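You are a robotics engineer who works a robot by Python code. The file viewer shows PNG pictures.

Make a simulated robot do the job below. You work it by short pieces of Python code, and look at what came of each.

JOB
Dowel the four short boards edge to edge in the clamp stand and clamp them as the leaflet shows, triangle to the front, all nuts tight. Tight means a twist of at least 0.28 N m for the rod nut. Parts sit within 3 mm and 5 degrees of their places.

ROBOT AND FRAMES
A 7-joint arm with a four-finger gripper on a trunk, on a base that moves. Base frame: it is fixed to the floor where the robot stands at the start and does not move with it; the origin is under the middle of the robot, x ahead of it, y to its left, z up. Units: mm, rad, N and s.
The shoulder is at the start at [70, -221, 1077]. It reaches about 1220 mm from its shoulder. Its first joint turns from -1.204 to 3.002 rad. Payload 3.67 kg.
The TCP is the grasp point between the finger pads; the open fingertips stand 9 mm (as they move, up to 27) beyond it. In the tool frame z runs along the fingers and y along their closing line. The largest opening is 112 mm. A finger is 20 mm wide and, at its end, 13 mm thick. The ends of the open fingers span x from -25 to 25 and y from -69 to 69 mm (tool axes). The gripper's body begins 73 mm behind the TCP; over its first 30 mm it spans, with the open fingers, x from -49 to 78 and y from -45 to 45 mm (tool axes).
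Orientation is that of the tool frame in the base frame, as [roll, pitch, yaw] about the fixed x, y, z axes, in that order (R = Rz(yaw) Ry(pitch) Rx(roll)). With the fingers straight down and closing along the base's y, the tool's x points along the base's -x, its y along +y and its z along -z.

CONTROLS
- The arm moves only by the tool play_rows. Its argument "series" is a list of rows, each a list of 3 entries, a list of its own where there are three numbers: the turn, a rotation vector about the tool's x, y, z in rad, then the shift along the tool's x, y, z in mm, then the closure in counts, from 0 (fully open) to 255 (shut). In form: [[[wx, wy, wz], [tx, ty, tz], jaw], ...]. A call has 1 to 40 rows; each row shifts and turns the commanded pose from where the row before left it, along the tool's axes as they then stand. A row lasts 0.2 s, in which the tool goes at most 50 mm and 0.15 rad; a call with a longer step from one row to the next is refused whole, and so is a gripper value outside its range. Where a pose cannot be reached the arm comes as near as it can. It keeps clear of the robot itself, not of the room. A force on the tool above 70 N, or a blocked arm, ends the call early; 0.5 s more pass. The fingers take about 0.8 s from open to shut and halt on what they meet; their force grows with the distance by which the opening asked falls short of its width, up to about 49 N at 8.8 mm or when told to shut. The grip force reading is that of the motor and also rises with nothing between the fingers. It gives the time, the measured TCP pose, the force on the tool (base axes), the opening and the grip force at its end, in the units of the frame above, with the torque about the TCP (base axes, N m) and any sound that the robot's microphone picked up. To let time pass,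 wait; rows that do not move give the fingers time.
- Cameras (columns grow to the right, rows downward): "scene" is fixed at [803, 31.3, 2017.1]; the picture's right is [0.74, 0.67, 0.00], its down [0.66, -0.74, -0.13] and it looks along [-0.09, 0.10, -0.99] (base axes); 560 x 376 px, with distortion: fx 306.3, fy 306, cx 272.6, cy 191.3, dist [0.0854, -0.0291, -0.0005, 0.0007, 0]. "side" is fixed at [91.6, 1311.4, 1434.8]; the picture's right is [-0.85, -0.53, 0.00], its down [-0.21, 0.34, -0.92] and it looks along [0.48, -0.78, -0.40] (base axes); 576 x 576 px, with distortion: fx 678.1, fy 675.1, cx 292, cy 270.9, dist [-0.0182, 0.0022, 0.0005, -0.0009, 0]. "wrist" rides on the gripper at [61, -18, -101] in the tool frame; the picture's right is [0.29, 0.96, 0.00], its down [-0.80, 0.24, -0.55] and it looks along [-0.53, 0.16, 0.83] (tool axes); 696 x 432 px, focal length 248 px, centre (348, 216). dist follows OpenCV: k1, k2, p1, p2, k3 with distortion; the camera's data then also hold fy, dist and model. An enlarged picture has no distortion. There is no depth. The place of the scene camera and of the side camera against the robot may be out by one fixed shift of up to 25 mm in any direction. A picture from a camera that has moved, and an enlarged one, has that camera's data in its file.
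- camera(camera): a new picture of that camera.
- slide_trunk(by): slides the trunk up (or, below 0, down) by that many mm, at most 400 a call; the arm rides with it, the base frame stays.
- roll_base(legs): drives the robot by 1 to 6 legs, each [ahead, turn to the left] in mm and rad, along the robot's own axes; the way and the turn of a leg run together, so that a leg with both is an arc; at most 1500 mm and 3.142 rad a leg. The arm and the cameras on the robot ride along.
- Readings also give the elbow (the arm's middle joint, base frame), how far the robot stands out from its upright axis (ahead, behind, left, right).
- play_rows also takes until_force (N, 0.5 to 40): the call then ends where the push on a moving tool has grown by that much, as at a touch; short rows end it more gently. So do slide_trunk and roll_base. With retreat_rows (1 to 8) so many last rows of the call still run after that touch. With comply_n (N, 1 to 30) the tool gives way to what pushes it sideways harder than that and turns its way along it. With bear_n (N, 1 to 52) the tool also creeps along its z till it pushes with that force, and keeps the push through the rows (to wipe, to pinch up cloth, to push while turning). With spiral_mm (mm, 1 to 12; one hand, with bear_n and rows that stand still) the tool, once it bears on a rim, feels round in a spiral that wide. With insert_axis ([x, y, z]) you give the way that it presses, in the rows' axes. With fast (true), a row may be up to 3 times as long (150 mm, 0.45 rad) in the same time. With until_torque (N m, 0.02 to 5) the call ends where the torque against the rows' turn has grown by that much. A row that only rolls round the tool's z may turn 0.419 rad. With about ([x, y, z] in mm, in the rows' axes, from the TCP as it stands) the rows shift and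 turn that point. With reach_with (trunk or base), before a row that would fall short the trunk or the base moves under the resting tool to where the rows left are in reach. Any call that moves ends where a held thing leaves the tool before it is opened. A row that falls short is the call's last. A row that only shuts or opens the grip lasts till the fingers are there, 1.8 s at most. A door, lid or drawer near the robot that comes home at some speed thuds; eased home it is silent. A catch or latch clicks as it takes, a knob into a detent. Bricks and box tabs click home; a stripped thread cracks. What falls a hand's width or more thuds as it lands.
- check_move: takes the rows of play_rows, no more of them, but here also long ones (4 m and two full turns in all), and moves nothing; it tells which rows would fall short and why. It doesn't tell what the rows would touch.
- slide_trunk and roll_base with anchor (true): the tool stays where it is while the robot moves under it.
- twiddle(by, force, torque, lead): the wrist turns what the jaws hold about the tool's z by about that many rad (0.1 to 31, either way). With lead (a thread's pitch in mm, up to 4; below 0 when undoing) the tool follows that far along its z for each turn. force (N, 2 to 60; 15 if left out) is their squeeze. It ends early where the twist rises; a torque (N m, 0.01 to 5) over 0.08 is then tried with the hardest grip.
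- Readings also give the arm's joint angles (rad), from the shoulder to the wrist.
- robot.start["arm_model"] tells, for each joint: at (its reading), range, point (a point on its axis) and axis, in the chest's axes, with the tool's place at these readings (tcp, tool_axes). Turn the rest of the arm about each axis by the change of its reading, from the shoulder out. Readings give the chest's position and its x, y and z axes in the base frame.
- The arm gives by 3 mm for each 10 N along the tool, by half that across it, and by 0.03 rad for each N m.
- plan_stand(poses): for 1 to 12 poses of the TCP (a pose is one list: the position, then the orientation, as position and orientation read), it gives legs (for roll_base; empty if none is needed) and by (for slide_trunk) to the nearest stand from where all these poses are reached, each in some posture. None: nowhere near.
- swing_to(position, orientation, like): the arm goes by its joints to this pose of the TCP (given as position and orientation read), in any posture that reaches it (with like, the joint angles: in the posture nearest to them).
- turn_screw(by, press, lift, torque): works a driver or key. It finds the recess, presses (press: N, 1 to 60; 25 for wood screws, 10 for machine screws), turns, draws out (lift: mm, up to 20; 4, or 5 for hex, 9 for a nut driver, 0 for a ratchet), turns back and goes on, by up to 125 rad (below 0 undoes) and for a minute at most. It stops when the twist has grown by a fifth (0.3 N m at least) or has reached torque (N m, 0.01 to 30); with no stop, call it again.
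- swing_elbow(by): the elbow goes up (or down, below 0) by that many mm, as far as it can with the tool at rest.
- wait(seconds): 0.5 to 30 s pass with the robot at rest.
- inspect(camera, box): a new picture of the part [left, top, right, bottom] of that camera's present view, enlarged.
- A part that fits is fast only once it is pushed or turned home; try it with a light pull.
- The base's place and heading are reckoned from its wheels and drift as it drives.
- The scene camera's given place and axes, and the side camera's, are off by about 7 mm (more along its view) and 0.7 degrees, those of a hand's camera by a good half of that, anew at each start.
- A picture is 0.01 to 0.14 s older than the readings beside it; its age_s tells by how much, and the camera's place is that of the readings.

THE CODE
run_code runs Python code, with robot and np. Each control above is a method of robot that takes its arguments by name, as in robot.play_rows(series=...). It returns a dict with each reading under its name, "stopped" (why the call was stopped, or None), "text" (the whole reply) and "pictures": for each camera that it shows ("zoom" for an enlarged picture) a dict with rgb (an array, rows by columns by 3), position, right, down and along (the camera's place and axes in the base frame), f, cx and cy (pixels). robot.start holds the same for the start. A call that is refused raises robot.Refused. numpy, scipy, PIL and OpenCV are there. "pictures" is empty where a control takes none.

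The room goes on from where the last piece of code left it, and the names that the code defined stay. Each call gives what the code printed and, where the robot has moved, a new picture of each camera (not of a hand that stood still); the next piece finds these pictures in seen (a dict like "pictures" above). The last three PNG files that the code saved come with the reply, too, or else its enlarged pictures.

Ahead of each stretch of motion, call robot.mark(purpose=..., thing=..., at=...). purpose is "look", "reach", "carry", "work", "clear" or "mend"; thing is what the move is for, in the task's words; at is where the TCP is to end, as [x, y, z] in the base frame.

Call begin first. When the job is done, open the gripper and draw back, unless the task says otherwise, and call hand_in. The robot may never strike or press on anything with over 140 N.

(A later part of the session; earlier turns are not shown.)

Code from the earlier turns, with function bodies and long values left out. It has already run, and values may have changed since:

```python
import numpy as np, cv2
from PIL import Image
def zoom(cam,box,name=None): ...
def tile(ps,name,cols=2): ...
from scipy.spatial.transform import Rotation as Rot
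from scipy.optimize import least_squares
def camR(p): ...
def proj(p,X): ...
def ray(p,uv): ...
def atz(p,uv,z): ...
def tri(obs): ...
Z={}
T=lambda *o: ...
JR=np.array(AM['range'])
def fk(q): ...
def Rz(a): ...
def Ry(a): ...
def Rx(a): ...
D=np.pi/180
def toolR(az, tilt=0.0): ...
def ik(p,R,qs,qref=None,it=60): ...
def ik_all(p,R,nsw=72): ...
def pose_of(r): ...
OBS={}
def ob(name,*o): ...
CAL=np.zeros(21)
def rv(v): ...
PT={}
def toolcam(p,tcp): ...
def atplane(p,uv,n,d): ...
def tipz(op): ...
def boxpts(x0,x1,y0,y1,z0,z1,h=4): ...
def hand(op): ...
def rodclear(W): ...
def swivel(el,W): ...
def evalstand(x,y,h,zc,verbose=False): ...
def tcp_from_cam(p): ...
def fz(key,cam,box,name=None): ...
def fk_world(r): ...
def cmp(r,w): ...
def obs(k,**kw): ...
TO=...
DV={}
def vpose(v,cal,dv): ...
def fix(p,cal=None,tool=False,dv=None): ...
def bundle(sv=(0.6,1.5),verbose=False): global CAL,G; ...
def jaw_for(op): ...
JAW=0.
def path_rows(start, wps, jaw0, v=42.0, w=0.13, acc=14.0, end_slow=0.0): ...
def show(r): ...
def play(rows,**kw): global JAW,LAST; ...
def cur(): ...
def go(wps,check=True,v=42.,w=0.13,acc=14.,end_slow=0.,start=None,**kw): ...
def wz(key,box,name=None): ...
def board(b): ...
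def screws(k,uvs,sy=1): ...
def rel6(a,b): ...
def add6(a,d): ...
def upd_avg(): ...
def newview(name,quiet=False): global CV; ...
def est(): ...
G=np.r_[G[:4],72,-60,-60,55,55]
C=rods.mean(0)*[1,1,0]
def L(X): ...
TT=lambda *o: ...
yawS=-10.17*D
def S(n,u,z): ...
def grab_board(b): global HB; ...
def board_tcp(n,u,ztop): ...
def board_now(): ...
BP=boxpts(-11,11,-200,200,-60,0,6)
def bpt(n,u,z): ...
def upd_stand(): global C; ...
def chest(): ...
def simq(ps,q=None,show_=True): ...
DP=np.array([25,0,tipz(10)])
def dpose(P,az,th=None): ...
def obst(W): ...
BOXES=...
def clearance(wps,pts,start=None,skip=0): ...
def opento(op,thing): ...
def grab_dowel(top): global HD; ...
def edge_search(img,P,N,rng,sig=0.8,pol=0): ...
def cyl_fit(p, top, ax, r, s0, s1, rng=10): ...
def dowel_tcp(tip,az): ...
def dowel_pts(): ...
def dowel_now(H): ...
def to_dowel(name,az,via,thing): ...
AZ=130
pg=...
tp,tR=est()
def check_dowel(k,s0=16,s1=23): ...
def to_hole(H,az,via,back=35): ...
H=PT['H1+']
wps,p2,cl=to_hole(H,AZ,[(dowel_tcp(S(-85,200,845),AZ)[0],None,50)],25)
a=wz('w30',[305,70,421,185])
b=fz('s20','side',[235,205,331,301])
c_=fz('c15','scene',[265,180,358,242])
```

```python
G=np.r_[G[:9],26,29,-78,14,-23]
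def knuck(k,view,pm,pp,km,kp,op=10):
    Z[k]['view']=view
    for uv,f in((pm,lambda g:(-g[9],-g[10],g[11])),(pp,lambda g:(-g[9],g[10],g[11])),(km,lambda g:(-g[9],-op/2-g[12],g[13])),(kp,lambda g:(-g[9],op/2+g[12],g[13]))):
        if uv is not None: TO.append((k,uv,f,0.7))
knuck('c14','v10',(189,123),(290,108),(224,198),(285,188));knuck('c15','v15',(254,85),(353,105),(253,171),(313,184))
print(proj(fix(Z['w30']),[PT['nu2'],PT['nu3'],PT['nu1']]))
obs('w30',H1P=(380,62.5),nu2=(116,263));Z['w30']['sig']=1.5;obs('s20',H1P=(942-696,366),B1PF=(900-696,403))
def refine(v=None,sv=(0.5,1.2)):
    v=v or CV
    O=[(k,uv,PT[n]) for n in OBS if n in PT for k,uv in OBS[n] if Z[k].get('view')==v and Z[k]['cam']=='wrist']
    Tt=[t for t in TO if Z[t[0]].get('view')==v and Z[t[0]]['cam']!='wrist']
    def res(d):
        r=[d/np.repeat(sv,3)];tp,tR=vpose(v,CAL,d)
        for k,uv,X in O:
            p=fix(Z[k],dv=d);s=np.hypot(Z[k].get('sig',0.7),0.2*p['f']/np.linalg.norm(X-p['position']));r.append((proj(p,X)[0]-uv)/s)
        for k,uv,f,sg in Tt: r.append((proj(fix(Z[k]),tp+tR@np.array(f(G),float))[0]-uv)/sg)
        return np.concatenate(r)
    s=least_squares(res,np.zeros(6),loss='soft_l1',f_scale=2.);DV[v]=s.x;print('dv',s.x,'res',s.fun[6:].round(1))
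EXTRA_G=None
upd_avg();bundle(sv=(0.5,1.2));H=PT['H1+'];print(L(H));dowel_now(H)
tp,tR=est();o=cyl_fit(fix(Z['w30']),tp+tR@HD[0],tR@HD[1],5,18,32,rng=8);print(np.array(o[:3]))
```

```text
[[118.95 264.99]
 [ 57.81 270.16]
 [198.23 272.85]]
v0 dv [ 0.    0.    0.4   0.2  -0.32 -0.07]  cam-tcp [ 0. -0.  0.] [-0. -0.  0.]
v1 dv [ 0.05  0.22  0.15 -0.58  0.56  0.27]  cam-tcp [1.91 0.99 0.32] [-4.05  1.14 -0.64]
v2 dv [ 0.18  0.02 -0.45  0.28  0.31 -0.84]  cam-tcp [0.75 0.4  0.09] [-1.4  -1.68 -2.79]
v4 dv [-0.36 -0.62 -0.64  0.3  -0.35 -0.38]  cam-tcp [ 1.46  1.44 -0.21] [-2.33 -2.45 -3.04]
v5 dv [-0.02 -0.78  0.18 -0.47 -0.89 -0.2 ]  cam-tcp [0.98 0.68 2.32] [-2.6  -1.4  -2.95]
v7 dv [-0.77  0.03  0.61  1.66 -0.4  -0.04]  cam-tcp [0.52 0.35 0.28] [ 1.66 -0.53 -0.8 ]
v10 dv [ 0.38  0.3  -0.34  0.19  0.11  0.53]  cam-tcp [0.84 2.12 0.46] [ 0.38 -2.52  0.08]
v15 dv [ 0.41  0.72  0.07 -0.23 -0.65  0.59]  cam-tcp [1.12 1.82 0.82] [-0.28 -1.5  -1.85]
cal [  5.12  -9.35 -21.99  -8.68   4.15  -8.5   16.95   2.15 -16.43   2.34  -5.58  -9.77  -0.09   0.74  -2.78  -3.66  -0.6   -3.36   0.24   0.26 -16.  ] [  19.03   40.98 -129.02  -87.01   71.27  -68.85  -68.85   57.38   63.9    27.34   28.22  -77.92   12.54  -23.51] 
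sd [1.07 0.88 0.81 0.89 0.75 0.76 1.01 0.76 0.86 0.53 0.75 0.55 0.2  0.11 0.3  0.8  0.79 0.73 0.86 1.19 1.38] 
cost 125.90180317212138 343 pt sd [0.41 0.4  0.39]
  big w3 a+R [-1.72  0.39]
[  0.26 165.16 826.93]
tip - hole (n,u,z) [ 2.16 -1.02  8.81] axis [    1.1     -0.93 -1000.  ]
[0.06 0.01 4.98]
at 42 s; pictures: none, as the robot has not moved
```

```python
def press_dowel(H,thing,extra=(0,0)):
    tp,tR=est();e=dowel_now(H);cor=Rz(yawS)@[-e[0]+extra[0],-e[1]+extra[1],0]
    robot.mark(purpose='work',thing=thing,at=(tp+cor-[0,0,e[2]+18.5]).tolist())
    go([(tp+cor-[0,0,max(e[2]-5,1)],None,1.5),(tp+cor-[0,0,e[2]+25],None,0)],start=est(),v=5,acc=4,w=0.02,until_force=15)
press_dowel(H,'second dowel: press it into the first board')
newview('v16');dowel_now(H)
a=wz('w31',[305,95,421,185],'a.png')
```

```text
tip - hole (n,u,z) [ 2.16 -1.02  8.81] axis [    1.1     -0.93 -1000.  ]
t 44.4 pos [849.6, 170.3, 864.8] ori [3.139, 0.963, 2.09] F [-0.8, -0.8, 5.0] M [-0.1, -0.02, 0.05] op 10.0 48.4 q [1.997, 0.394, 0.274, 1.712, 1.63, 1.384, -0.291] stop: stopped in row 9: the force on the tool changed by as much as was asked; the commanded pose now lies on the row's line, as far along as the tool got
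  > joints allow a turn about the tool's z of: [3.316, -2.618]
  > stopped in row 9: the force on the tool changed by as much as was asked; the commanded pose now lies on the row's line, as far along as the tool got
  rows 9 err [-0.41  0.71  6.16] [-2.39 -2.79  1.16]
v16 cam-tcp [ 0.56 -0.42 -0.97  1.67 -0.11  0.86] fk-tcp [-0.13 -1.46  0.11  1.32 -1.41  0.65] 
  est [848.9  170.26 864.84] [179.87  55.2  119.7 ]
tip - hole (n,u,z) [ -1.02   0.33 -18.76] axis [   4.47   -3.27 -999.98]
at 44 s; pictures: scene, wrist, side, a.png
```

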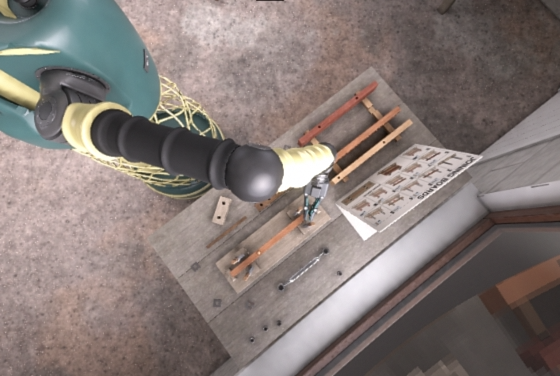

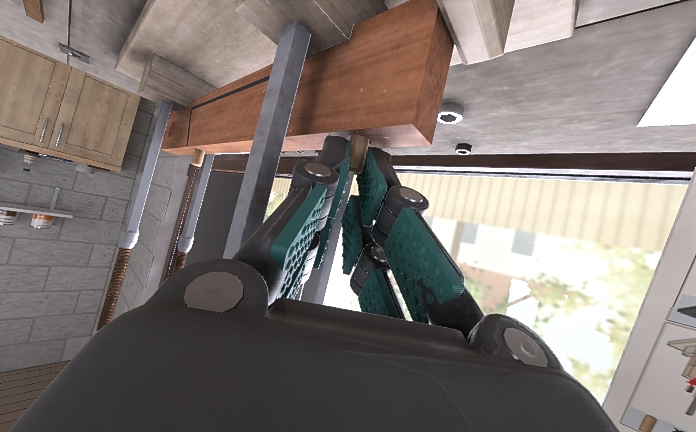

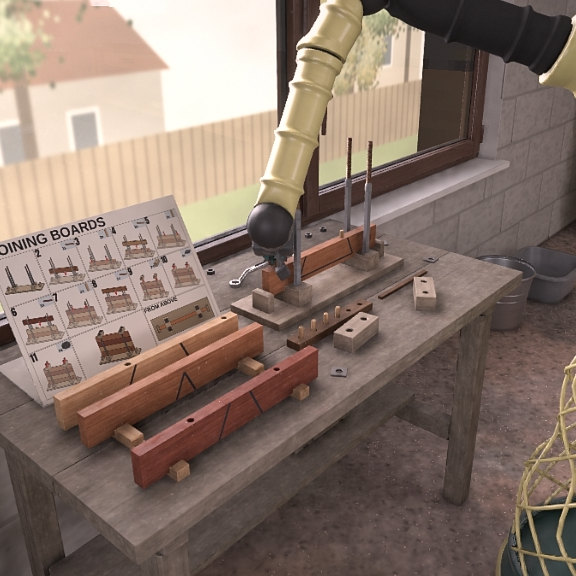

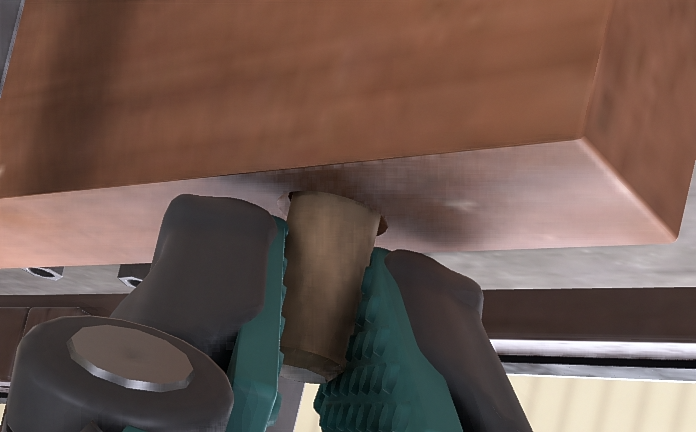

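```python
def ik_near(p,R,qref,wq=(1,1,1,0,1,1,0.3)):
    cp,A=chest();Q,el=ik_all(A.T@(p-cp),A.T@R,144)
    m=np.minimum(Q-JR[:,0],JR[:,1]-Q).min(1)
    return Q[((((Q-qref)*wq)**2).sum(1)+20*np.clip(0.25-m,0,1)**2).argmin()]
def fkw(q):
    cp,A=chest();p,R,_,_=fk(q);return cp+A@p,A@R
BOXES['leaf1']=(np.array([40,290,720]),np.array([260,760,800]));BOXES['leaf2']=(np.array([80,290,800]),np.array([260,760,890]));BOXES['leaf3']=(np.array([125,280,890]),np.array([260,760,990]))
def setstack(ztop,dowels=()):
    BOXES['stack']=(np.array([-11,-200,760]),np.array([11,200,ztop]))
    for i in range(2): BOXES.pop('dw%d'%i,None)
    for i,u in enumerate(dowels): BOXES['dw%d'%i]=(np.array([-5,u-5,ztop]),np.array([5,u+5,ztop+18]))
setstack(827,(-70,))
def trial(wps,pts,jaw=None,**kw):
    rows,ps=path_rows(est(),wps,JAW,**kw);o=simq(ps,show_=False);cl=clearance(wps,pts,est())
    print('rows',len(rows),'ik err',o[:,7].max().round(4),'max dq',np.abs(np.diff(o[:,:7],axis=0)).max(0),'margin',np.minimum(o[:,:7]-JR[:,0],JR[:,1]-o[:,:7]).min(0),'\n end',o[-1],'\n',cl.astype(int).tolist(),robot.check_move(series=rows[:40])['text'])
    return o,ps
tp,tR=est();b=Rz(yawS+AZ*D)@[1,0,0]
c,yw=board('l');Rb=toolR(yw-np.pi/2);ph=np.array([c[0],c[1],783+100.])
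qa=simq([(tp+b*50+[0,0,25],tR)],show_=False)[-1,:7];qb=ik_near(ph,Rb,np.array([1.9,-.1,0,1.1,0,-.8,-.6]));print(qa,qb)
for s in np.linspace(0,1,7):
    p,R=fkw(qa*(1-s)+qb*s);print(L(p),np.arccos(-R[2,2])/D,(np.arctan2(-R[1,2],-R[0,2])-yawS)/D%360,(np.arctan2(R[1,0],R[0,0])-yawS)/D%360)
```

```text
[ 2.02  0.34  0.33  1.71  1.69  1.43 -0.29] [ 1.92  0.   -0.    1.03  0.   -0.89 -0.62]
[-37.93 209.76 889.78] 55.20506520778019 130.03118904608363 129.86432116968615
[ 32.92 326.3  865.58] 47.232054550197425 162.69719722086967 139.75736367152015
[ 59.56 446.04 867.84] 45.85292646526651 196.215395607781 160.9403861311026
[ 40.88 538.77 875.08] 43.975422367000384 224.7299990401668 189.5235376841023
[ -0.34 582.79 874.01] 36.200783964211084 247.87293393548845 221.67963883140553
[-32.21 574.55 869.78] 21.129260166017886 265.86702077919534 250.03476704045772
code49:22: RuntimeWarning: invalid value encountered in arccos
  p,R=fkw(qa*(1-s)+qb*s);print(L(p),np.arccos(-R[2,2])/D,(np.arctan2(-R[1,2],-R[0,2])-yawS)/D%360,(np.arctan2(R[1,0],R[0,0])-yawS)/D%360)
[-34.54 530.26 883.16] nan 178.2607821411608 269.80418887822964
at 44 s; pictures: none, as the robot has not moved
```

```python
def leanR(phi,th,psi):
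    ax=Rz(yawS+phi*D)@[0,1,0];return rv(ax*th*D)@toolR(yawS+psi*D)
print(np.abs(leanR(130,55,130)-toolR(yawS+130*D,55*D)).max())
JAW=jaw_for(18)
for mid,ori in [((-75,340,880),(200,40,185)),((-75,340,880),(215,38,190)),((-90,330,880),(205,32,195))]:
    wps=[(tp+b*12+[0,0,22],None,14,None),(tp+b*60+[0,0,32],None,35,None),(S(*mid),leanR(*ori),90,jaw_for(35)),(ph+[0,0,10],Rb,0,jaw_for(46))]
    print(mid,ori);o,ps=trial(wps,hand(20)[::3])
JAW=255
```

```text
1.1102230246251565e-16
(-75, 340, 880) (200, 40, 185)
rows 26 ik err 0.2183 max dq [0.1  0.06 0.2  0.1  0.23 0.16 0.36] margin [0.83 0.69 1.25 0.6  0.78 0.58 0.  ] 
 end [   1.56    0.49    1.31    1.04    1.7     1.34   -3.      0.22  728.99   85.32 1221.16] 
 [10, 11, 15, 23, 35, 45, 51, 56, 58, 61, 63, 65, 67, 69, 72, 73, 71, 68, 66, 65, 63, 62, 61, 61, 59, 58, 57, 56, 56, 56, 56, 57, 57, 58, 59, 59, 60, 61, 62, 62, 63, 63, 64, 64, 65, 65, 66, 66, 67, 68, 69, 69, 70, 71, 72, 73, 74, 75, 76, 77, 78, 79, 79] would fall short: row 24, 25 (row 24: joint 7 at its end (1 is at the shoulder); short by 8.0 mm and 0.07 rad; another posture of the arm reaches the last pose; with reach_with the robot looks for a place from which the rows are in reach)
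(-75, 340, 880) (215, 38, 190)
rows 26 ik err 0.0005 max dq [0.04 0.36 0.34 0.1  0.21 0.43 0.2 ] margin [0.79 0.12 2.08 0.56 1.18 0.58 1.86] 
 end [   1.87   -0.25   -0.48    1.04    0.66   -0.98   -0.94    0.    518.42  328.88 1355.89] 
 [10, 11, 14, 23, 34, 44, 49, 53, 57, 59, 61, 63, 64, 66, 68, 70, 72, 73, 71, 69, 67, 66, 65, 64, 63, 62, 60, 59, 57, 56, 55, 55, 55, 55, 55, 56, 57, 57, 58, 59, 60, 60, 61, 62, 63, 64, 65, 65, 66, 67, 68, 69, 69, 70, 71, 72, 72, 73, 74, 75, 76, 77, 78, 79, 79] would fall short: row 24, 25 (row 24: joint 7 at its end (1 is at the shoulder); short by 9.0 mm and 0.07 rad; another posture of the arm reaches the last pose; with reach_with the robot looks for a place from which the rows are in reach)
(-90, 330, 880) (205, 32, 195)
rows 26 ik err 0.2181 max dq [0.1  0.04 0.19 0.1  0.18 0.14 0.3 ] margin [0.83 0.74 1.25 0.57 0.81 0.57 0.  ] 
 end [   1.56    0.49    1.32    1.04    1.69    1.34   -3.      0.22  729.02   85.2  1220.73] 
 [10, 11, 15, 23, 35, 44, 48, 53, 58, 61, 63, 65, 67, 68, 70, 72, 72, 72, 72, 69, 67, 65, 64, 62, 61, 61, 60, 60, 60, 59, 59, 58, 58, 58, 59, 59, 60, 61, 62, 62, 63, 63, 64, 64, 65, 66, 66, 67, 68, 69, 69, 70, 71, 72, 73, 74, 75, 76, 77, 78, 79, 79] would fall short: row 24, 25 (row 24: joint 7 at its end (1 is at the shoulder); short by 9.0 mm and 0.07 rad; another posture of the arm reaches the last pose; with reach_with the robot looks for a place from which the rows are in reach)
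at 44 s; pictures: scene, wrist, side
```

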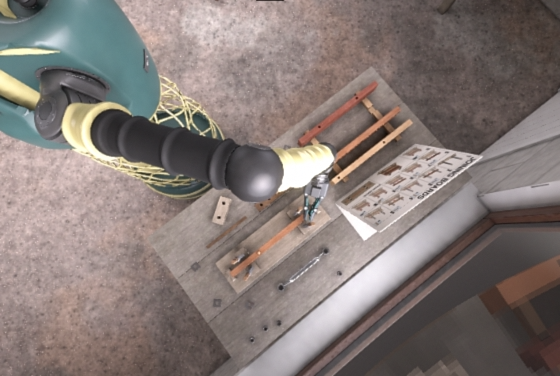

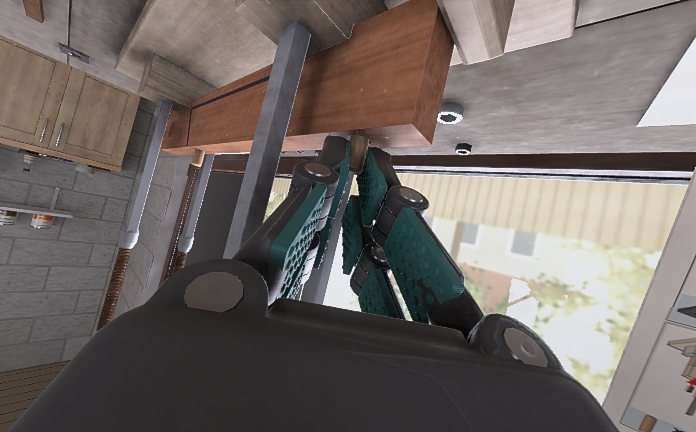

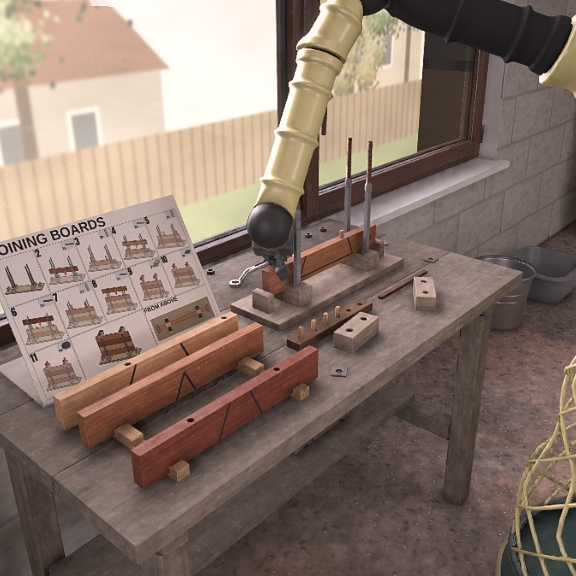

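```python
def solve_arm(p,qw,q):
    cp,A=chest();pl=A.T@(p-cp);q=np.r_[q[:4],qw]
    for k in range(30):
        pp,RR,pts,axs=fk(q);e=pl-pp;J=np.cross(axs,pp-pts).T[:,:4]
        dq=np.linalg.pinv(J)@e;q[:4]+=dq*min(1,0.2/max(np.abs(dq).max(),1e-9))
        if np.linalg.norm(e)<0.05:break
    return q
def guided(pa,qa,ctrl,pb,Rb,qb,n=6,q5pow=1.0,jaws=None):
    # Bezier position from pa to pb; wrist joints blend from qa to qb, joint 5 running ahead
    out=[];q=qa.copy()
    for s in np.linspace(0,1,n+1)[1:]:
        p=(1-s)**2*pa+2*s*(1-s)*ctrl+s*s*pb
        s5=1-(1-s)**q5pow if q5pow>0 else s**(-q5pow)
        qw=qa[4:]+(qb-qa)[4:]*np.array([s5,s,s]);q=solve_arm(p,qw,qa*(1-s)+qb*s)
        out.append((p,fkw(q)[1] if s<1 else Rb,200,None if jaws is None else jaws[0]+(jaws[1]-jaws[0])*s))
    return out
JAW=jaw_for(18)
pa=tp+b*45+[0,0,28];qa=simq([(pa,tR)],show_=False)[-1,:7]
for pw in(1.0,1.6):
    wps=[(tp+b*10+[0,0,20],None,12,None),(pa,None,25,None)]+guided(pa,qa,S(-110,340,900),ph,Rb,qb,q5pow=pw,jaws=(jaw_for(18),jaw_for(46)))
    o,ps=trial(wps,hand(20)[::3])
    print([round(np.arccos(np.clip(-R[2,2],-1,1))/D) for p,R in ps])
JAW=255
```

```text
rows 26 ik err 0.2188 max dq [0.1  0.13 0.17 0.1  0.37 0.16 0.41] margin [0.79 0.75 1.22 0.56 0.78 0.6  0.  ] 
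 end [   1.53    0.49    1.34    1.03    1.67    1.34   -3.      0.22  728.58   85.22 1210.15] 
 [10, 11, 15, 24, 31, 35, 40, 44, 49, 53, 56, 58, 60, 62, 65, 67, 69, 72, 75, 79, 77, 76, 75, 75, 74, 74, 73, 72, 71, 70, 69, 68, 68, 68, 68, 68, 68, 68, 68, 68, 67, 67, 67, 67, 67, 67, 67, 67, 67, 67, 67, 67, 67, 67, 67, 67, 67, 68, 68, 68, 69, 69, 69, 69] would fall short: row 23, 24, 25 (row 23: joint 7 at its end (1 is at the shoulder); short by 6.0 mm and 0.035 rad; another posture of the arm reaches the last pose; with reach_with the robot looks for a place from which the rows are in reach)
[55, 55, 54, 51, 48, 45, 42, 39, 37, 35, 33, 31, 29, 28, 27, 25, 23, 21, 19, 16, 12, 8, 5, 2, 1, 0]
rows 26 ik err 0.0005 max dq [0.06 0.16 0.13 0.12 0.09 0.22 0.12] margin [0.76 0.17 2.12 0.51 1.2  0.6  1.81] 
 end [   1.87   -0.23   -0.44    1.03    0.61   -0.96   -0.92    0.    526.31  324.2  1353.78] 
 [10, 11, 15, 24, 30, 34, 38, 41, 45, 49, 51, 53, 55, 57, 58, 60, 62, 64, 67, 70, 73, 76, 78, 77, 76, 75, 75, 74, 74, 73, 73, 72, 71, 71, 70, 69, 69, 69, 69, 69, 69, 69, 69, 69, 69, 69, 69, 69, 69, 69, 69, 69, 69, 69, 69, 69, 69, 69, 69, 69, 69, 69, 69] every row is in reach
[55, 55, 54, 52, 50, 48, 46, 44, 42, 40, 38, 37, 35, 33, 31, 29, 27, 25, 22, 18, 14, 10, 6, 3, 1, 0]
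at 44 s; pictures: scene, wrist, side
```

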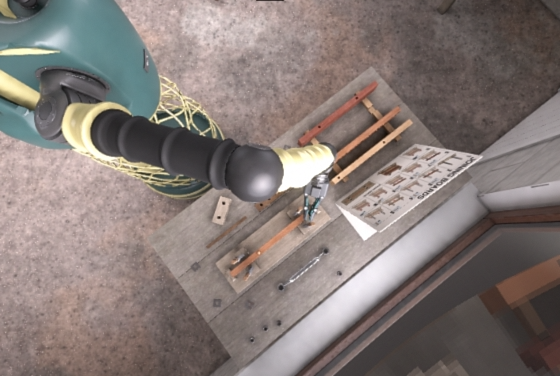

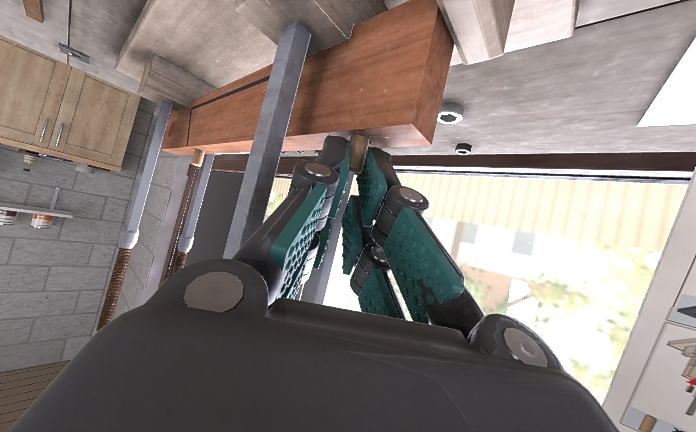

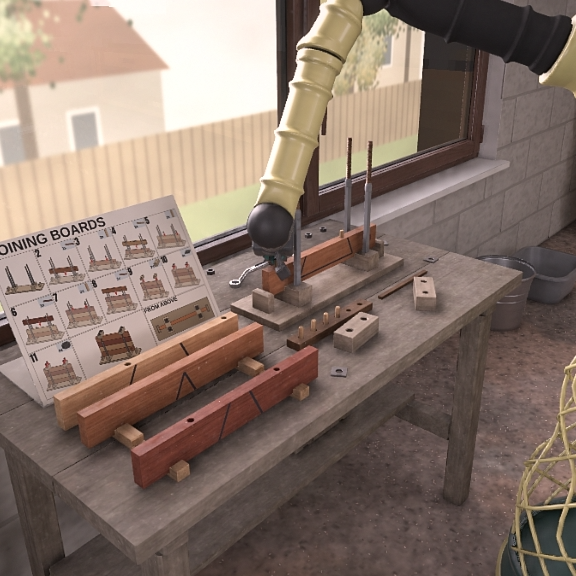

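```python
opento(18,'second dowel')
newview('v17',True);tp,tR=est()
pa=tp+b*45+[0,0,28];qa=simq([(pa,tR)],show_=False)[-1,:7];ph=np.array([c[0],c[1],783+80.]);qb=ik_near(ph,Rb,np.array([1.9,-.1,0,1.1,0,-.8,-.6]))
pg=np.array([c[0],c[1],783.])
wps=[(tp+b*10+[0,0,20],None,12,None),(pa,None,25,None)]+guided(pa,qa,S(-110,340,900),ph,Rb,qb,q5pow=1.9,jaws=(jaw_for(18),jaw_for(46)))+[(pg,Rb,0,jaw_for(40))]
o,ps=trial(wps,hand(20)[::3])
assert o[:,7].max()<0.01 and o[-1,5]<0
robot.mark(purpose='reach',thing='second board (pale)',at=pg.tolist())
go(wps,start=est())
newview('v18');tp,tR=est();print(tR.T@(c-tp),Rot.from_matrix(tR@Rb.T).as_rotvec()*1000)
a=fz('s21','side',[235,215,331,311]);b_=fz('s22','side',[300,195,396,291]);tile([a,b_],'a.png')
a=fz('c16','scene',[265,180,358,242]);b_=fz('c17','scene',[205,230,298,292]);tile([a,b_],'b.png')
```

```text
t 45.8 pos [850.1, 170.1, 864.4] ori [-3.139, 0.96, 2.091] F [-0.07, -0.2, 0.74] M [-0.01, -0.02, 0.01] op 17.6 0.1 q [1.998, 0.396, 0.274, 1.712, 1.63, 1.381, -0.293] stop: None
  > joints allow a turn about the tool's z of: [3.316, -2.618]
rows 28 ik err 0.0005 max dq [0.1  0.12 0.09 0.19 0.1  0.18 0.09] margin [0.76 0.2  2.17 0.5  1.2  0.6  1.89] 
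 end [   1.73   -0.18   -0.39    0.94    0.55   -0.88   -0.88    0.    553.08  319.55 1284.93] 
 [9, 12, 15, 23, 29, 33, 36, 40, 43, 46, 48, 50, 52, 54, 55, 56, 58, 60, 62, 64, 67, 69, 72, 76, 77, 75, 74, 73, 72, 71, 71, 70, 69, 69, 68, 67, 66, 65, 64, 64, 64, 63, 63, 62, 62, 62, 61, 61, 60, 60, 59, 59, 58, 58, 57, 57, 56, 55, 54, 53, 51, 45, 34, 20, 5, 0, 0, 0] every row is in reach
t 51.8 pos [883.0, 528.2, 783.2] ori [-3.141, 0.005, -1.751] F [0.7, 0.3, -0.1] M [0.03, -0.02, 0.0] op 40.9 0.0 q [1.737, -0.169, -0.361, 0.946, 0.52, -0.869, -0.867] stop: None
  > joints allow a turn about the tool's z of: [4.014, -2.618]
  rows 28 err [-1.   -0.24  0.2 ] [ 4.81 -1.48  0.76]
v18 cam-tcp [-1.56 -0.1   0.85 -2.63 -1.85 -2.04] fk-tcp [-0.09  1.38  1.05 -3.99 -0.16  0.29] 
  est [882.68 528.82 782.57] [ 179.91    0.32 -100.29]
[ 0.12 -1.36 -4.17] [5.86 0.57 1.35]
at 52 s; pictures: scene, wrist, side, a.png, b.png
```

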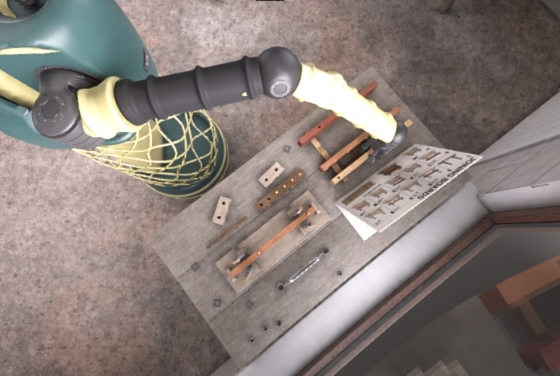

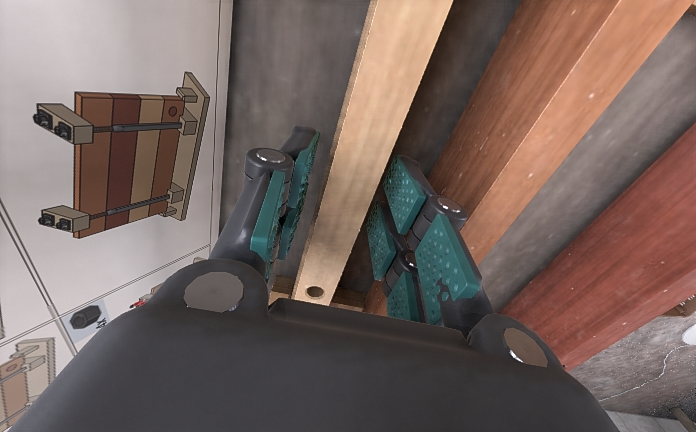

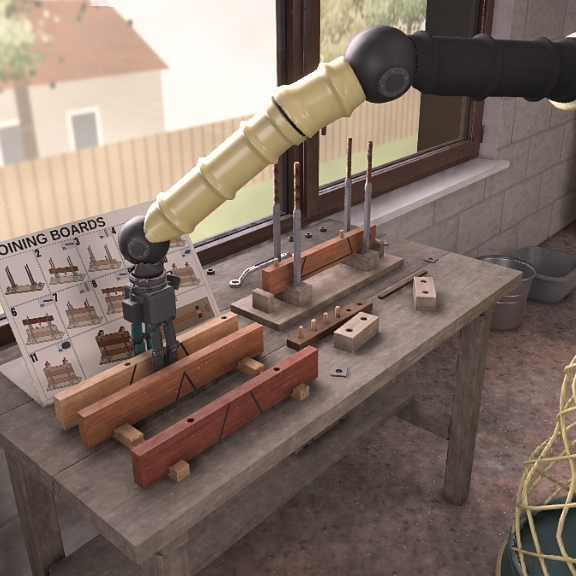

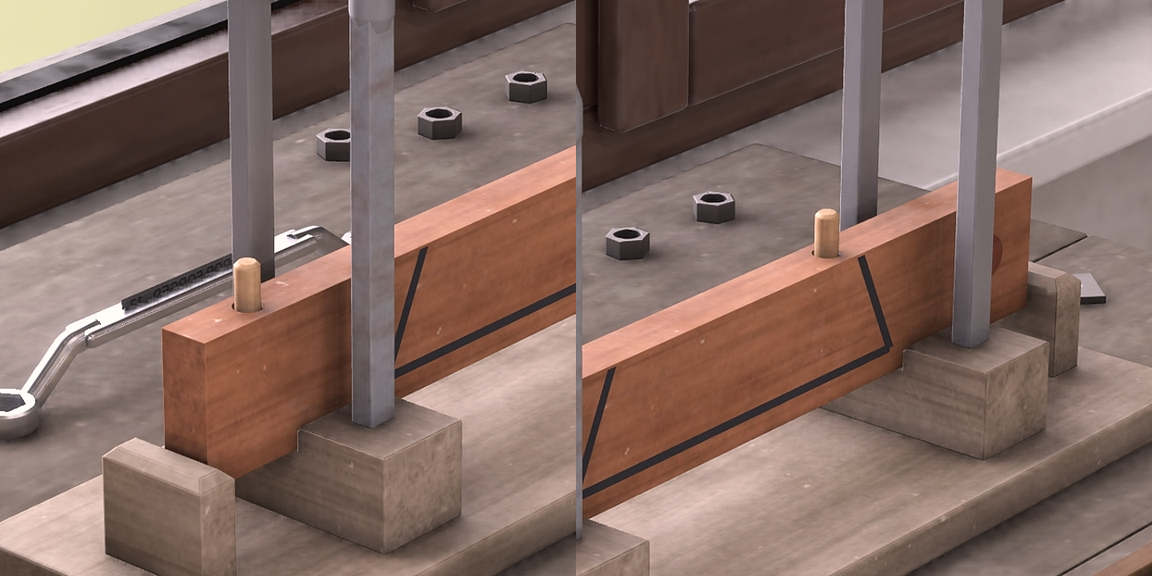

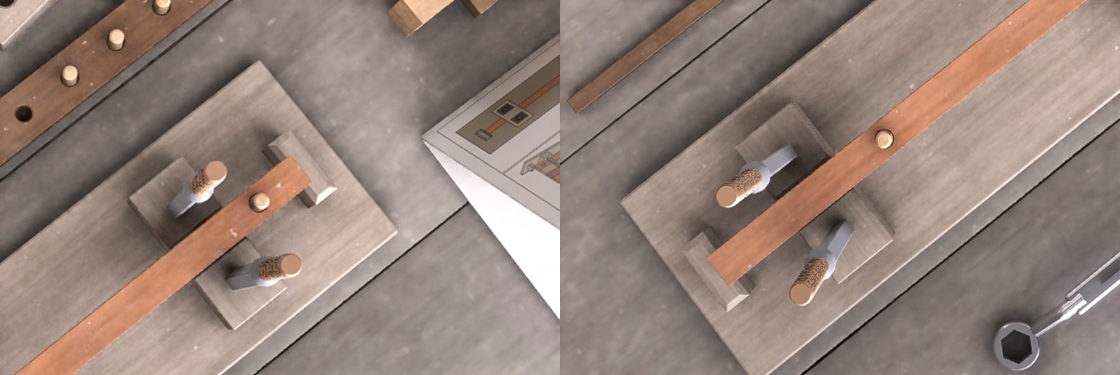

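```python
print('dowel tops',TT(('s21',(247,261)),('c16',(261,201))),TT(('s22',(826.5-576,212)),('c17',(883.5-560,139.5))))
play([[[0,0,0],[0,-1.2,0],jaw_for(30)],[[0,0,0],[0,0,0],255]])
newview('v19')
a=wz('w32',[260,245,376,317]);b_=fz('s23','side',[105,270,201,366]);tile([a,b_],'a.png')
print(proj(fix(a),PT['l_h+']))
```

```text
dowel tops [ -0.36 165.11 844.94] [ -0.49 -69.41 844.98]
t 52.5 pos [883.3, 527.6, 783.4] ori [3.14, 0.005, -1.751] F [-0.6, 0.2, 0.1] M [-0.01, 0.0, 0.06] op 21.9 48.6 q [1.738, -0.168, -0.361, 0.944, 0.518, -0.871, -0.869] stop: None
  > joints allow a turn about the tool's z of: [4.014, -2.618]
v19 cam-tcp [-1.1  -1.82  0.45 -1.2  -3.24 -2.72] fk-tcp [-0.85  0.66 -0.35 -0.87 -0.29 -2.64] 
  est [883.8  528.17 783.37] [ 179.87    0.35 -100.22]
[[340.25 284.33]]
at 53 s; pictures: scene, wrist, side, a.png
```

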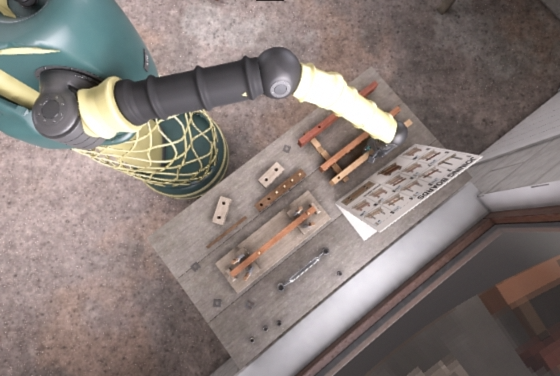

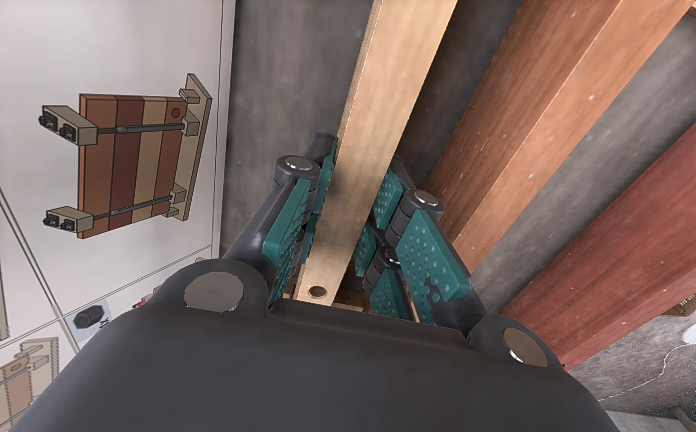

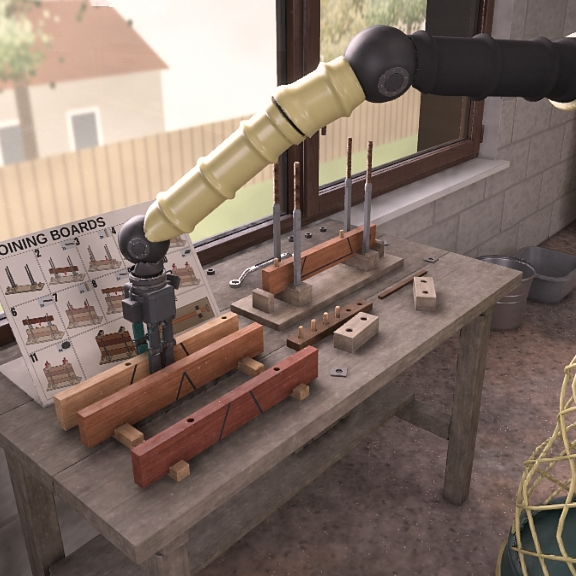

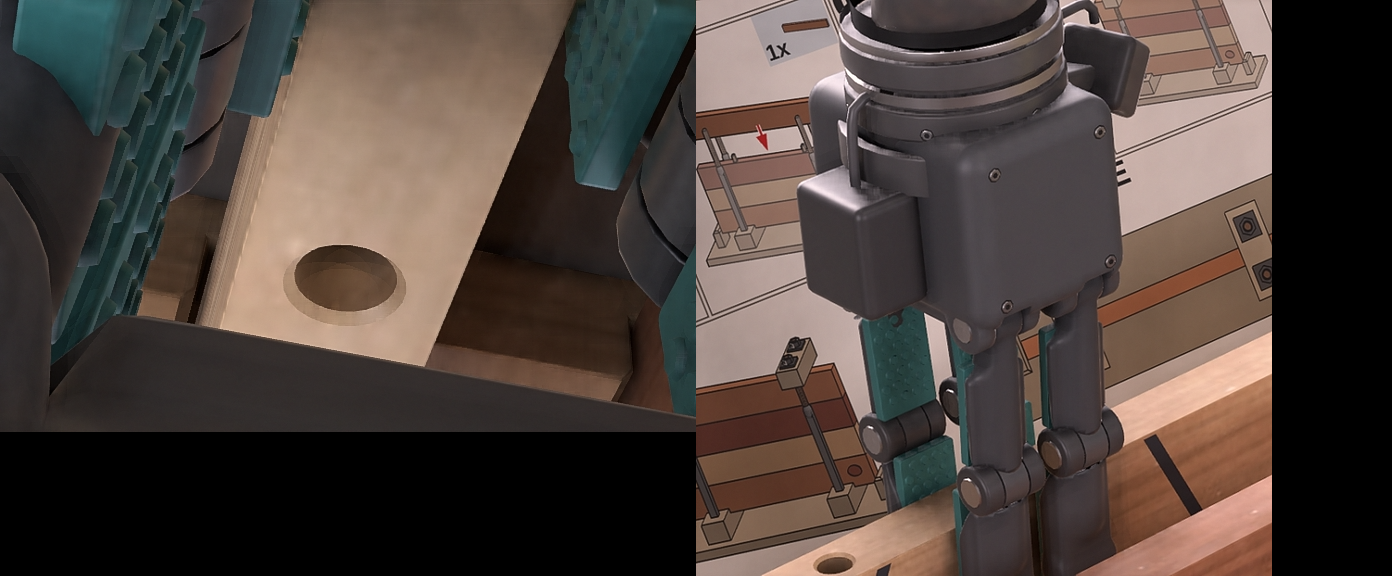

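```python
obs('w32',l_hP=(344.3,286.3));Z['w32']['sig']=1.5;screws('s23',[(299,175),(404,132),(312,307),(414,261)])
refine();grab_board('l')
setstack(827,(-70,165));rack=BOXES.pop('rack')
def carry_board(ztop,thing,nmid=-10):
    p1,R1=board_tcp(0,0.3,ztop)
    wps=[(est()[0]+[0,0,110],None,70),(board_tcp(nmid,420,1150)[0],R1,90),(board_tcp(0,0,1150)[0],R1,60),(p1,R1,0)]
    o,ps=trial(wps,np.vstack([BP@HB[1].T+HB[0],hand(22)[::5]]))
    assert o[:,7].max()<0.01
    return wps,p1
wps,p1=carry_board(913,'second board')
robot.mark(purpose='carry',thing='second board (pale) onto the dowels',at=(p1-[0,0,26]).tolist())
go(wps,start=est())
newview('v20');board_now()
a=fz('s24','side',[235,215,331,311]);b_=fz('s25','side',[300,180,396,276]);tile([a,b_],'a.png')
a=fz('c18','scene',[265,180,358,242]);b_=fz('c19','scene',[190,240,283,302]);tile([a,b_],'b.png')
```

```text
dv [ 0.23  0.18 -0.45  0.04 -0.46 -0.07] res [-0.9  0.3 -0.   0.2 -0.1  0.1 -1.  -1.   0.7 -0. ]
board in tool [-0.1   0.   -3.82] [  -6.3     0.   -999.98]
rows 28 ik err 0.0008 max dq [0.07 0.04 0.04 0.08 0.02 0.08 0.05] margin [0.28 0.22 1.93 0.48 2.35 0.97 1.51] 
 end [   2.4     0.36   -0.49    2.01    0.3    -0.34   -1.5     0.    628.82    6.01 1570.64] 
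 [16, 31, 46, 52, 59, 64, 67, 73, 81, 87, 90, 94, 98, 101, 105, 111, 118, 123, 125, 121, 115, 107, 99, 89, 78, 67, 56, 47, 39, 34, 32, 33, 33, 33, 33, 33, 33, 33, 33, 33, 33, 33, 33, 33, 34, 34, 34, 34, 34, 33, 30, 24, 16, 13, 13, 13, 13, 13, 13, 10, 10, 10, 10, 10, 10, 10, 10, 8] every row is in reach
t 58.5 pos [823.3, 1.5, 911.2] ori [-3.141, -0.002, -1.75] F [-0.1, 0.3, -3.6] M [0.03, -0.02, -0.01] op 21.9 48.9 q [2.398, 0.332, -0.506, 2.011, 0.346, -0.358, -1.534] stop: None
  > joints allow a turn about the tool's z of: [5.236, -2.793]
  rows 28 err [-1.11  0.78  2.02] [-8.27  0.89 -1.7 ]
v20 cam-tcp [ 0.56 -0.27 -2.12 -1.47 -2.01 -2.72] fk-tcp [ 0.9   0.28 -0.63 -3.   -1.91 -1.33] 
  est [823.21   1.02 912.12] [ 179.95   -0.04 -100.19]
board at (n,u,ztop) [ -1.23   0.41 915.93] rot mrad (about n,u,z) [-6.99  0.9  -0.35]
at 59 s; pictures: scene, wrist, side, a.png, b.png
```

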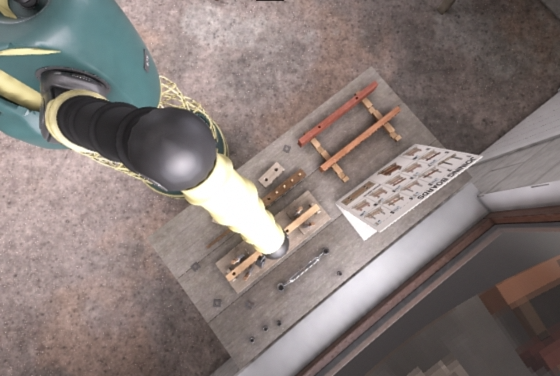

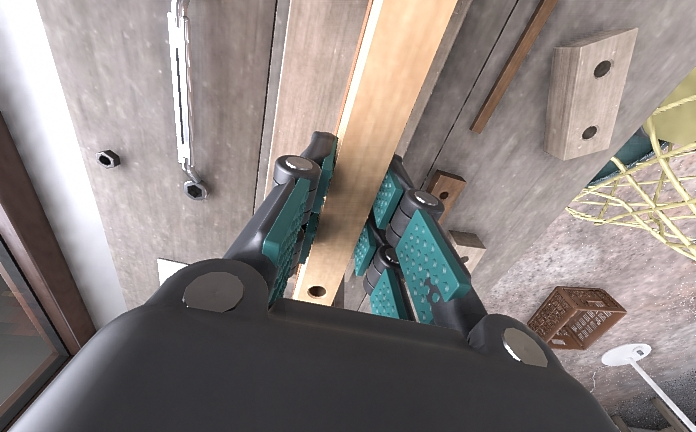

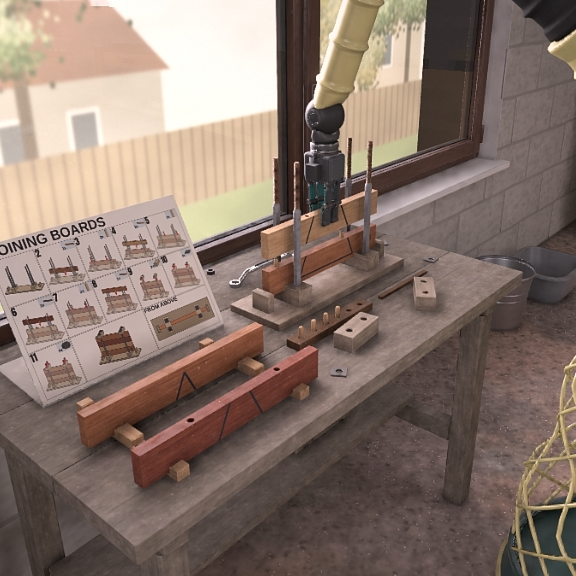

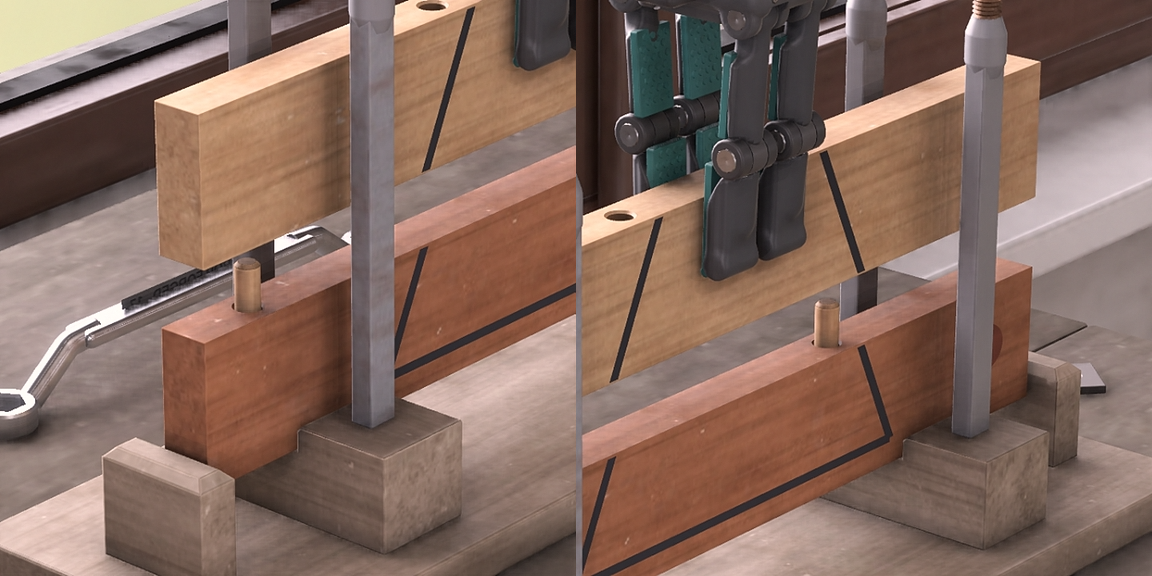

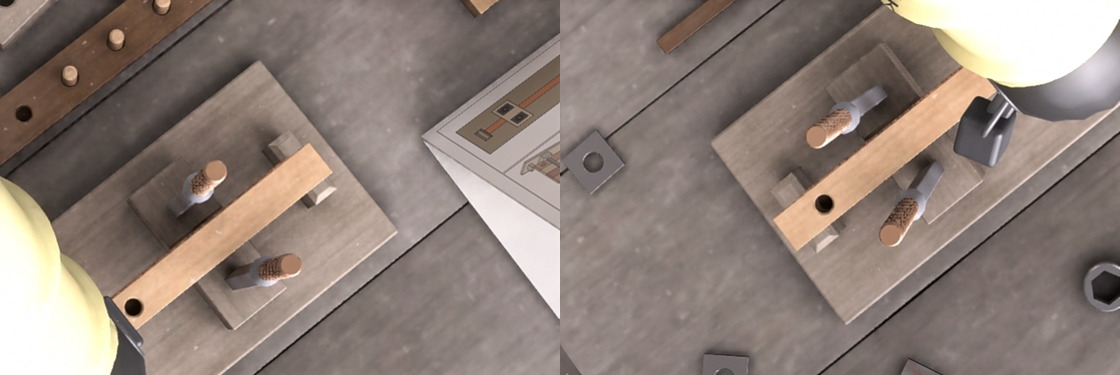

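```python
def fit_board(O,prior=None):
    def res(x):
        R=Rz(yawS)@rv(x[3:]/1000);c=S(*x[:3]);r=[(proj(fix(Z[k]),c+R@np.array(pt,float))[0]-uv)/0.7 for k,uv,pt in O]
        r.append((x[3:]-(prior[1] if prior else 0))/[4,3,4]);
        if prior: r.append((x[:3]-prior[0])/0.8)
        return np.concatenate(r)
    s=least_squares(res,np.array([0,0,900.,0,0,0]),loss='soft_l1');print('fit (n,u,z)',s.x[:3],'rot',s.x[3:],'rms',np.sqrt(np.mean(s.fun**2)).round(2));return s.x
FP,RP,FM,RM=(-10.8,199.9,0),(10.8,199.9,0),(-10.8,-199.9,0),(10.8,-199.9,0);dn=lambda p:(p[0],p[1],-60)
x1=fit_board([('s24',(205,343),FP),('s24',(163,327),RP),('s25',(456,266),FM),('s25',(419,257),RM),('c16',(290,156),FP),('c16',(311,182),RP),('c17',(148,257),FM),('c17',(168,285),RM)])
x2=fit_board([('s24',(199,112.5),FP),('s24',(155,98),RP),('s24',(202,268),dn(FP)),('s24',(159,253),dn(RP)),('s24',(431,6),(0,60,0)),('s25',(464,61),FM),('s25',(459,196),dn(FM)),('s25',(43.5,215.5),(0,60,0)),
('c18',(309,143.5),FP),('c18',(332,173),RP),('c18',(134,306.5),(0,60,0)),('c19',(213,219),FM),('c19',(236,250),RM),('c19',(264,204),(0,-172.2,0))],board_now())
```

```text
fit (n,u,z) [ -0.7   -0.11 826.75] rot [ 0.93  0.31 -1.  ] rms 1.45
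board at (n,u,ztop) [ -1.23   0.41 915.93] rot mrad (about n,u,z) [-6.99  0.9  -0.35]
fit (n,u,z) [  0.29  -0.37 916.77] rot [-6.81 -1.53 -1.62] rms 1.05
at 59 s; pictures: none, as the robot has not moved
```

```python
def seat_board(x,tgt,ztop,thing,F=25,over=9):
    tp,tR=est();Rb_=Rz(yawS)@rv(x[3:]/1000);cb=S(*x[:3]);Rt=Rz(yawS)@rv(np.array([0,0,tgt[2]])/1000)
    def tool(z):
        M=Rt@Rb_.T;return S(tgt[0],tgt[1],z)+M@(tp-cb),M@tR
    pa,Ra=tool(min(x[2]-2,ztop+23));pb,_=tool(ztop-over)
    robot.mark(purpose='work',thing=thing,at=tool(ztop)[0].tolist())
    go([(pa,Ra,1.5),(pb,Ra,0)],start=(tp,tR),v=5,acc=4,w=0.02,until_force=F)
seat_board(x2,(-0.4,0.3,-0.4),887,'second board (pale): press it onto the dowels')
newview('v21');board_now()
a=fz('s26','side',[235,215,331,311]);b_=fz('s27','side',[300,180,396,276]);tile([a,b_],'a.png')
```

```text
t 61.2 pos [821.6, 2.4, 883.4] ori [3.14, 0.009, -1.75] F [0.2, -1.4, 0.4] M [0.56, -0.14, -0.07] op 21.9 48.4 q [2.351, 0.361, -0.482, 1.997, 0.384, -0.316, -1.571] stop: stopped in row 10: the force on the tool changed by as much as was asked; the commanded pose now lies on the row's line, as far along as the tool got
  > joints allow a turn about the tool's z of: [5.236, -2.793]
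  > stopped in row 10: the force on the tool changed by as much as was asked; the commanded pose now lies on the row's line, as far along as the tool got
  rows 10 err [-1.05  0.57 10.05] [ 2.69 -1.33 -2.58]
v21 cam-tcp [-0.73 -2.82  0.38  1.06 -1.08  0.85] fk-tcp [ 0.03 -1.17  0.37  2.21  1.16 -0.16] 
  est [822.95   2.4  883.15] [ 179.97    0.51 -100.28]
board at (n,u,ztop) [ -1.73   1.68 886.97] rot mrad (about n,u,z) [ 2.67  0.5  -1.93]
at 62 s; pictures: scene, wrist, side, a.png
```

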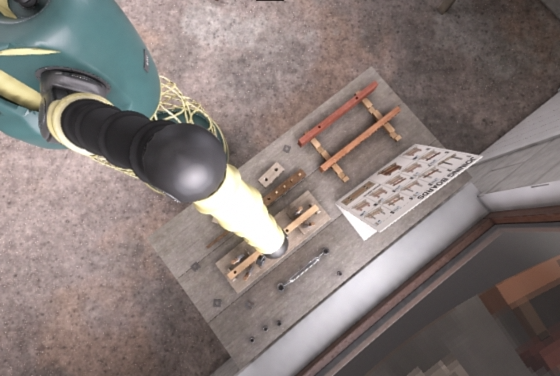

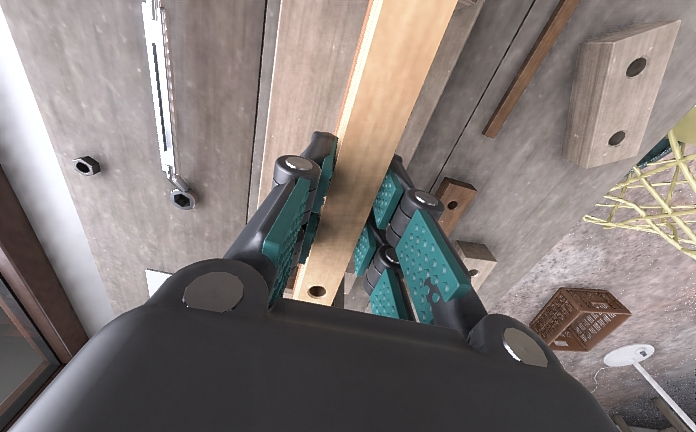

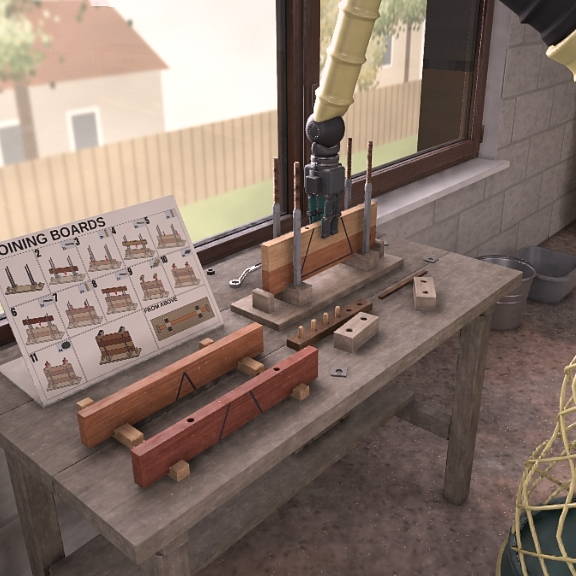

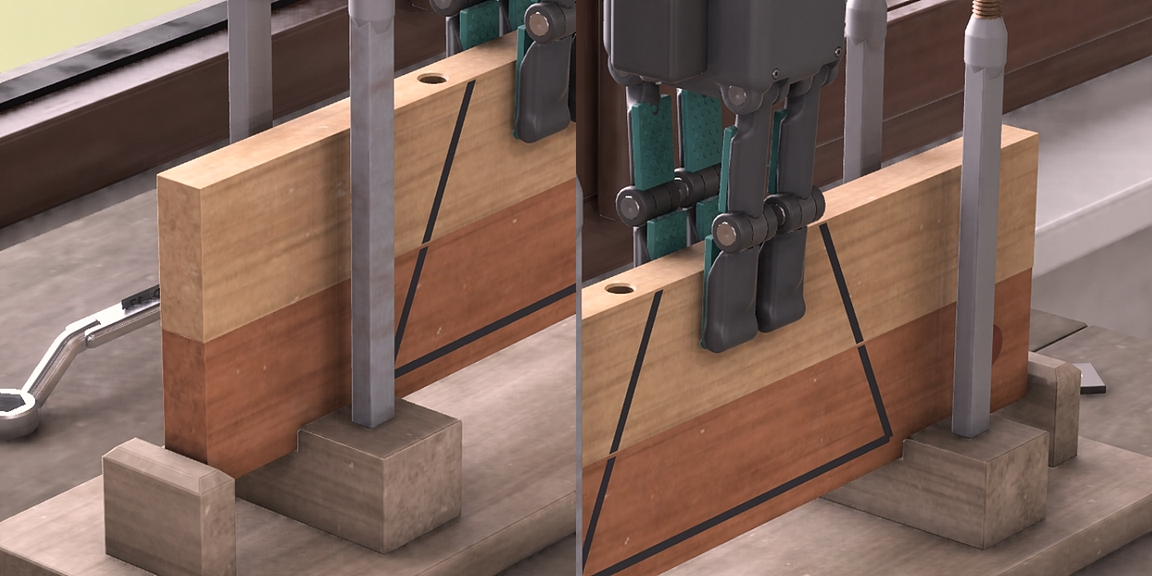

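```python
setstack(887);BOXES['rack']=(np.array([-256,330,720]),np.array([-92,732,787]))
tp,tR=est();AZ=195;JAW=jaw_for(40)
def dowel_wps(name,az):
    g=PT[name]-[0,0,14.3];pg,Rg=dpose(g,az);return [(pg+[0,0,32],Rg,22,jaw_for(26)),(pg,Rg,0,None)],pg
w2,pg=dowel_wps('dw3',AZ)
wps=[(tp+[0,0,48],None,28,None),(S(-80,40,915),leanR(215,14,250),70,None)]+w2
o,ps=trial(wps,hand(40)[::3]);JAW=255
```

```text
rows 17 ik err 0.0003 max dq [0.12 0.11 0.11 0.08 0.07 0.2  0.13] margin [0.44 0.72 2.06 0.13 2.27 0.41 1.43] 
 end [   1.74    0.75    0.46    2.28    0.32    1.6    -0.47    0.    760.04  -69.14 1268.42] 
 [7, 7, 8, 14, 13, 11, 10, 10, 13, 15, 18, 22, 26, 29, 32, 35, 37, 39, 42, 45, 47, 50, 50, 50, 50, 51, 51, 49, 48, 48, 47, 47, 47, 48, 48, 44, 33, 20, 14] every row is in reach
at 62 s; pictures: scene, wrist, side
```

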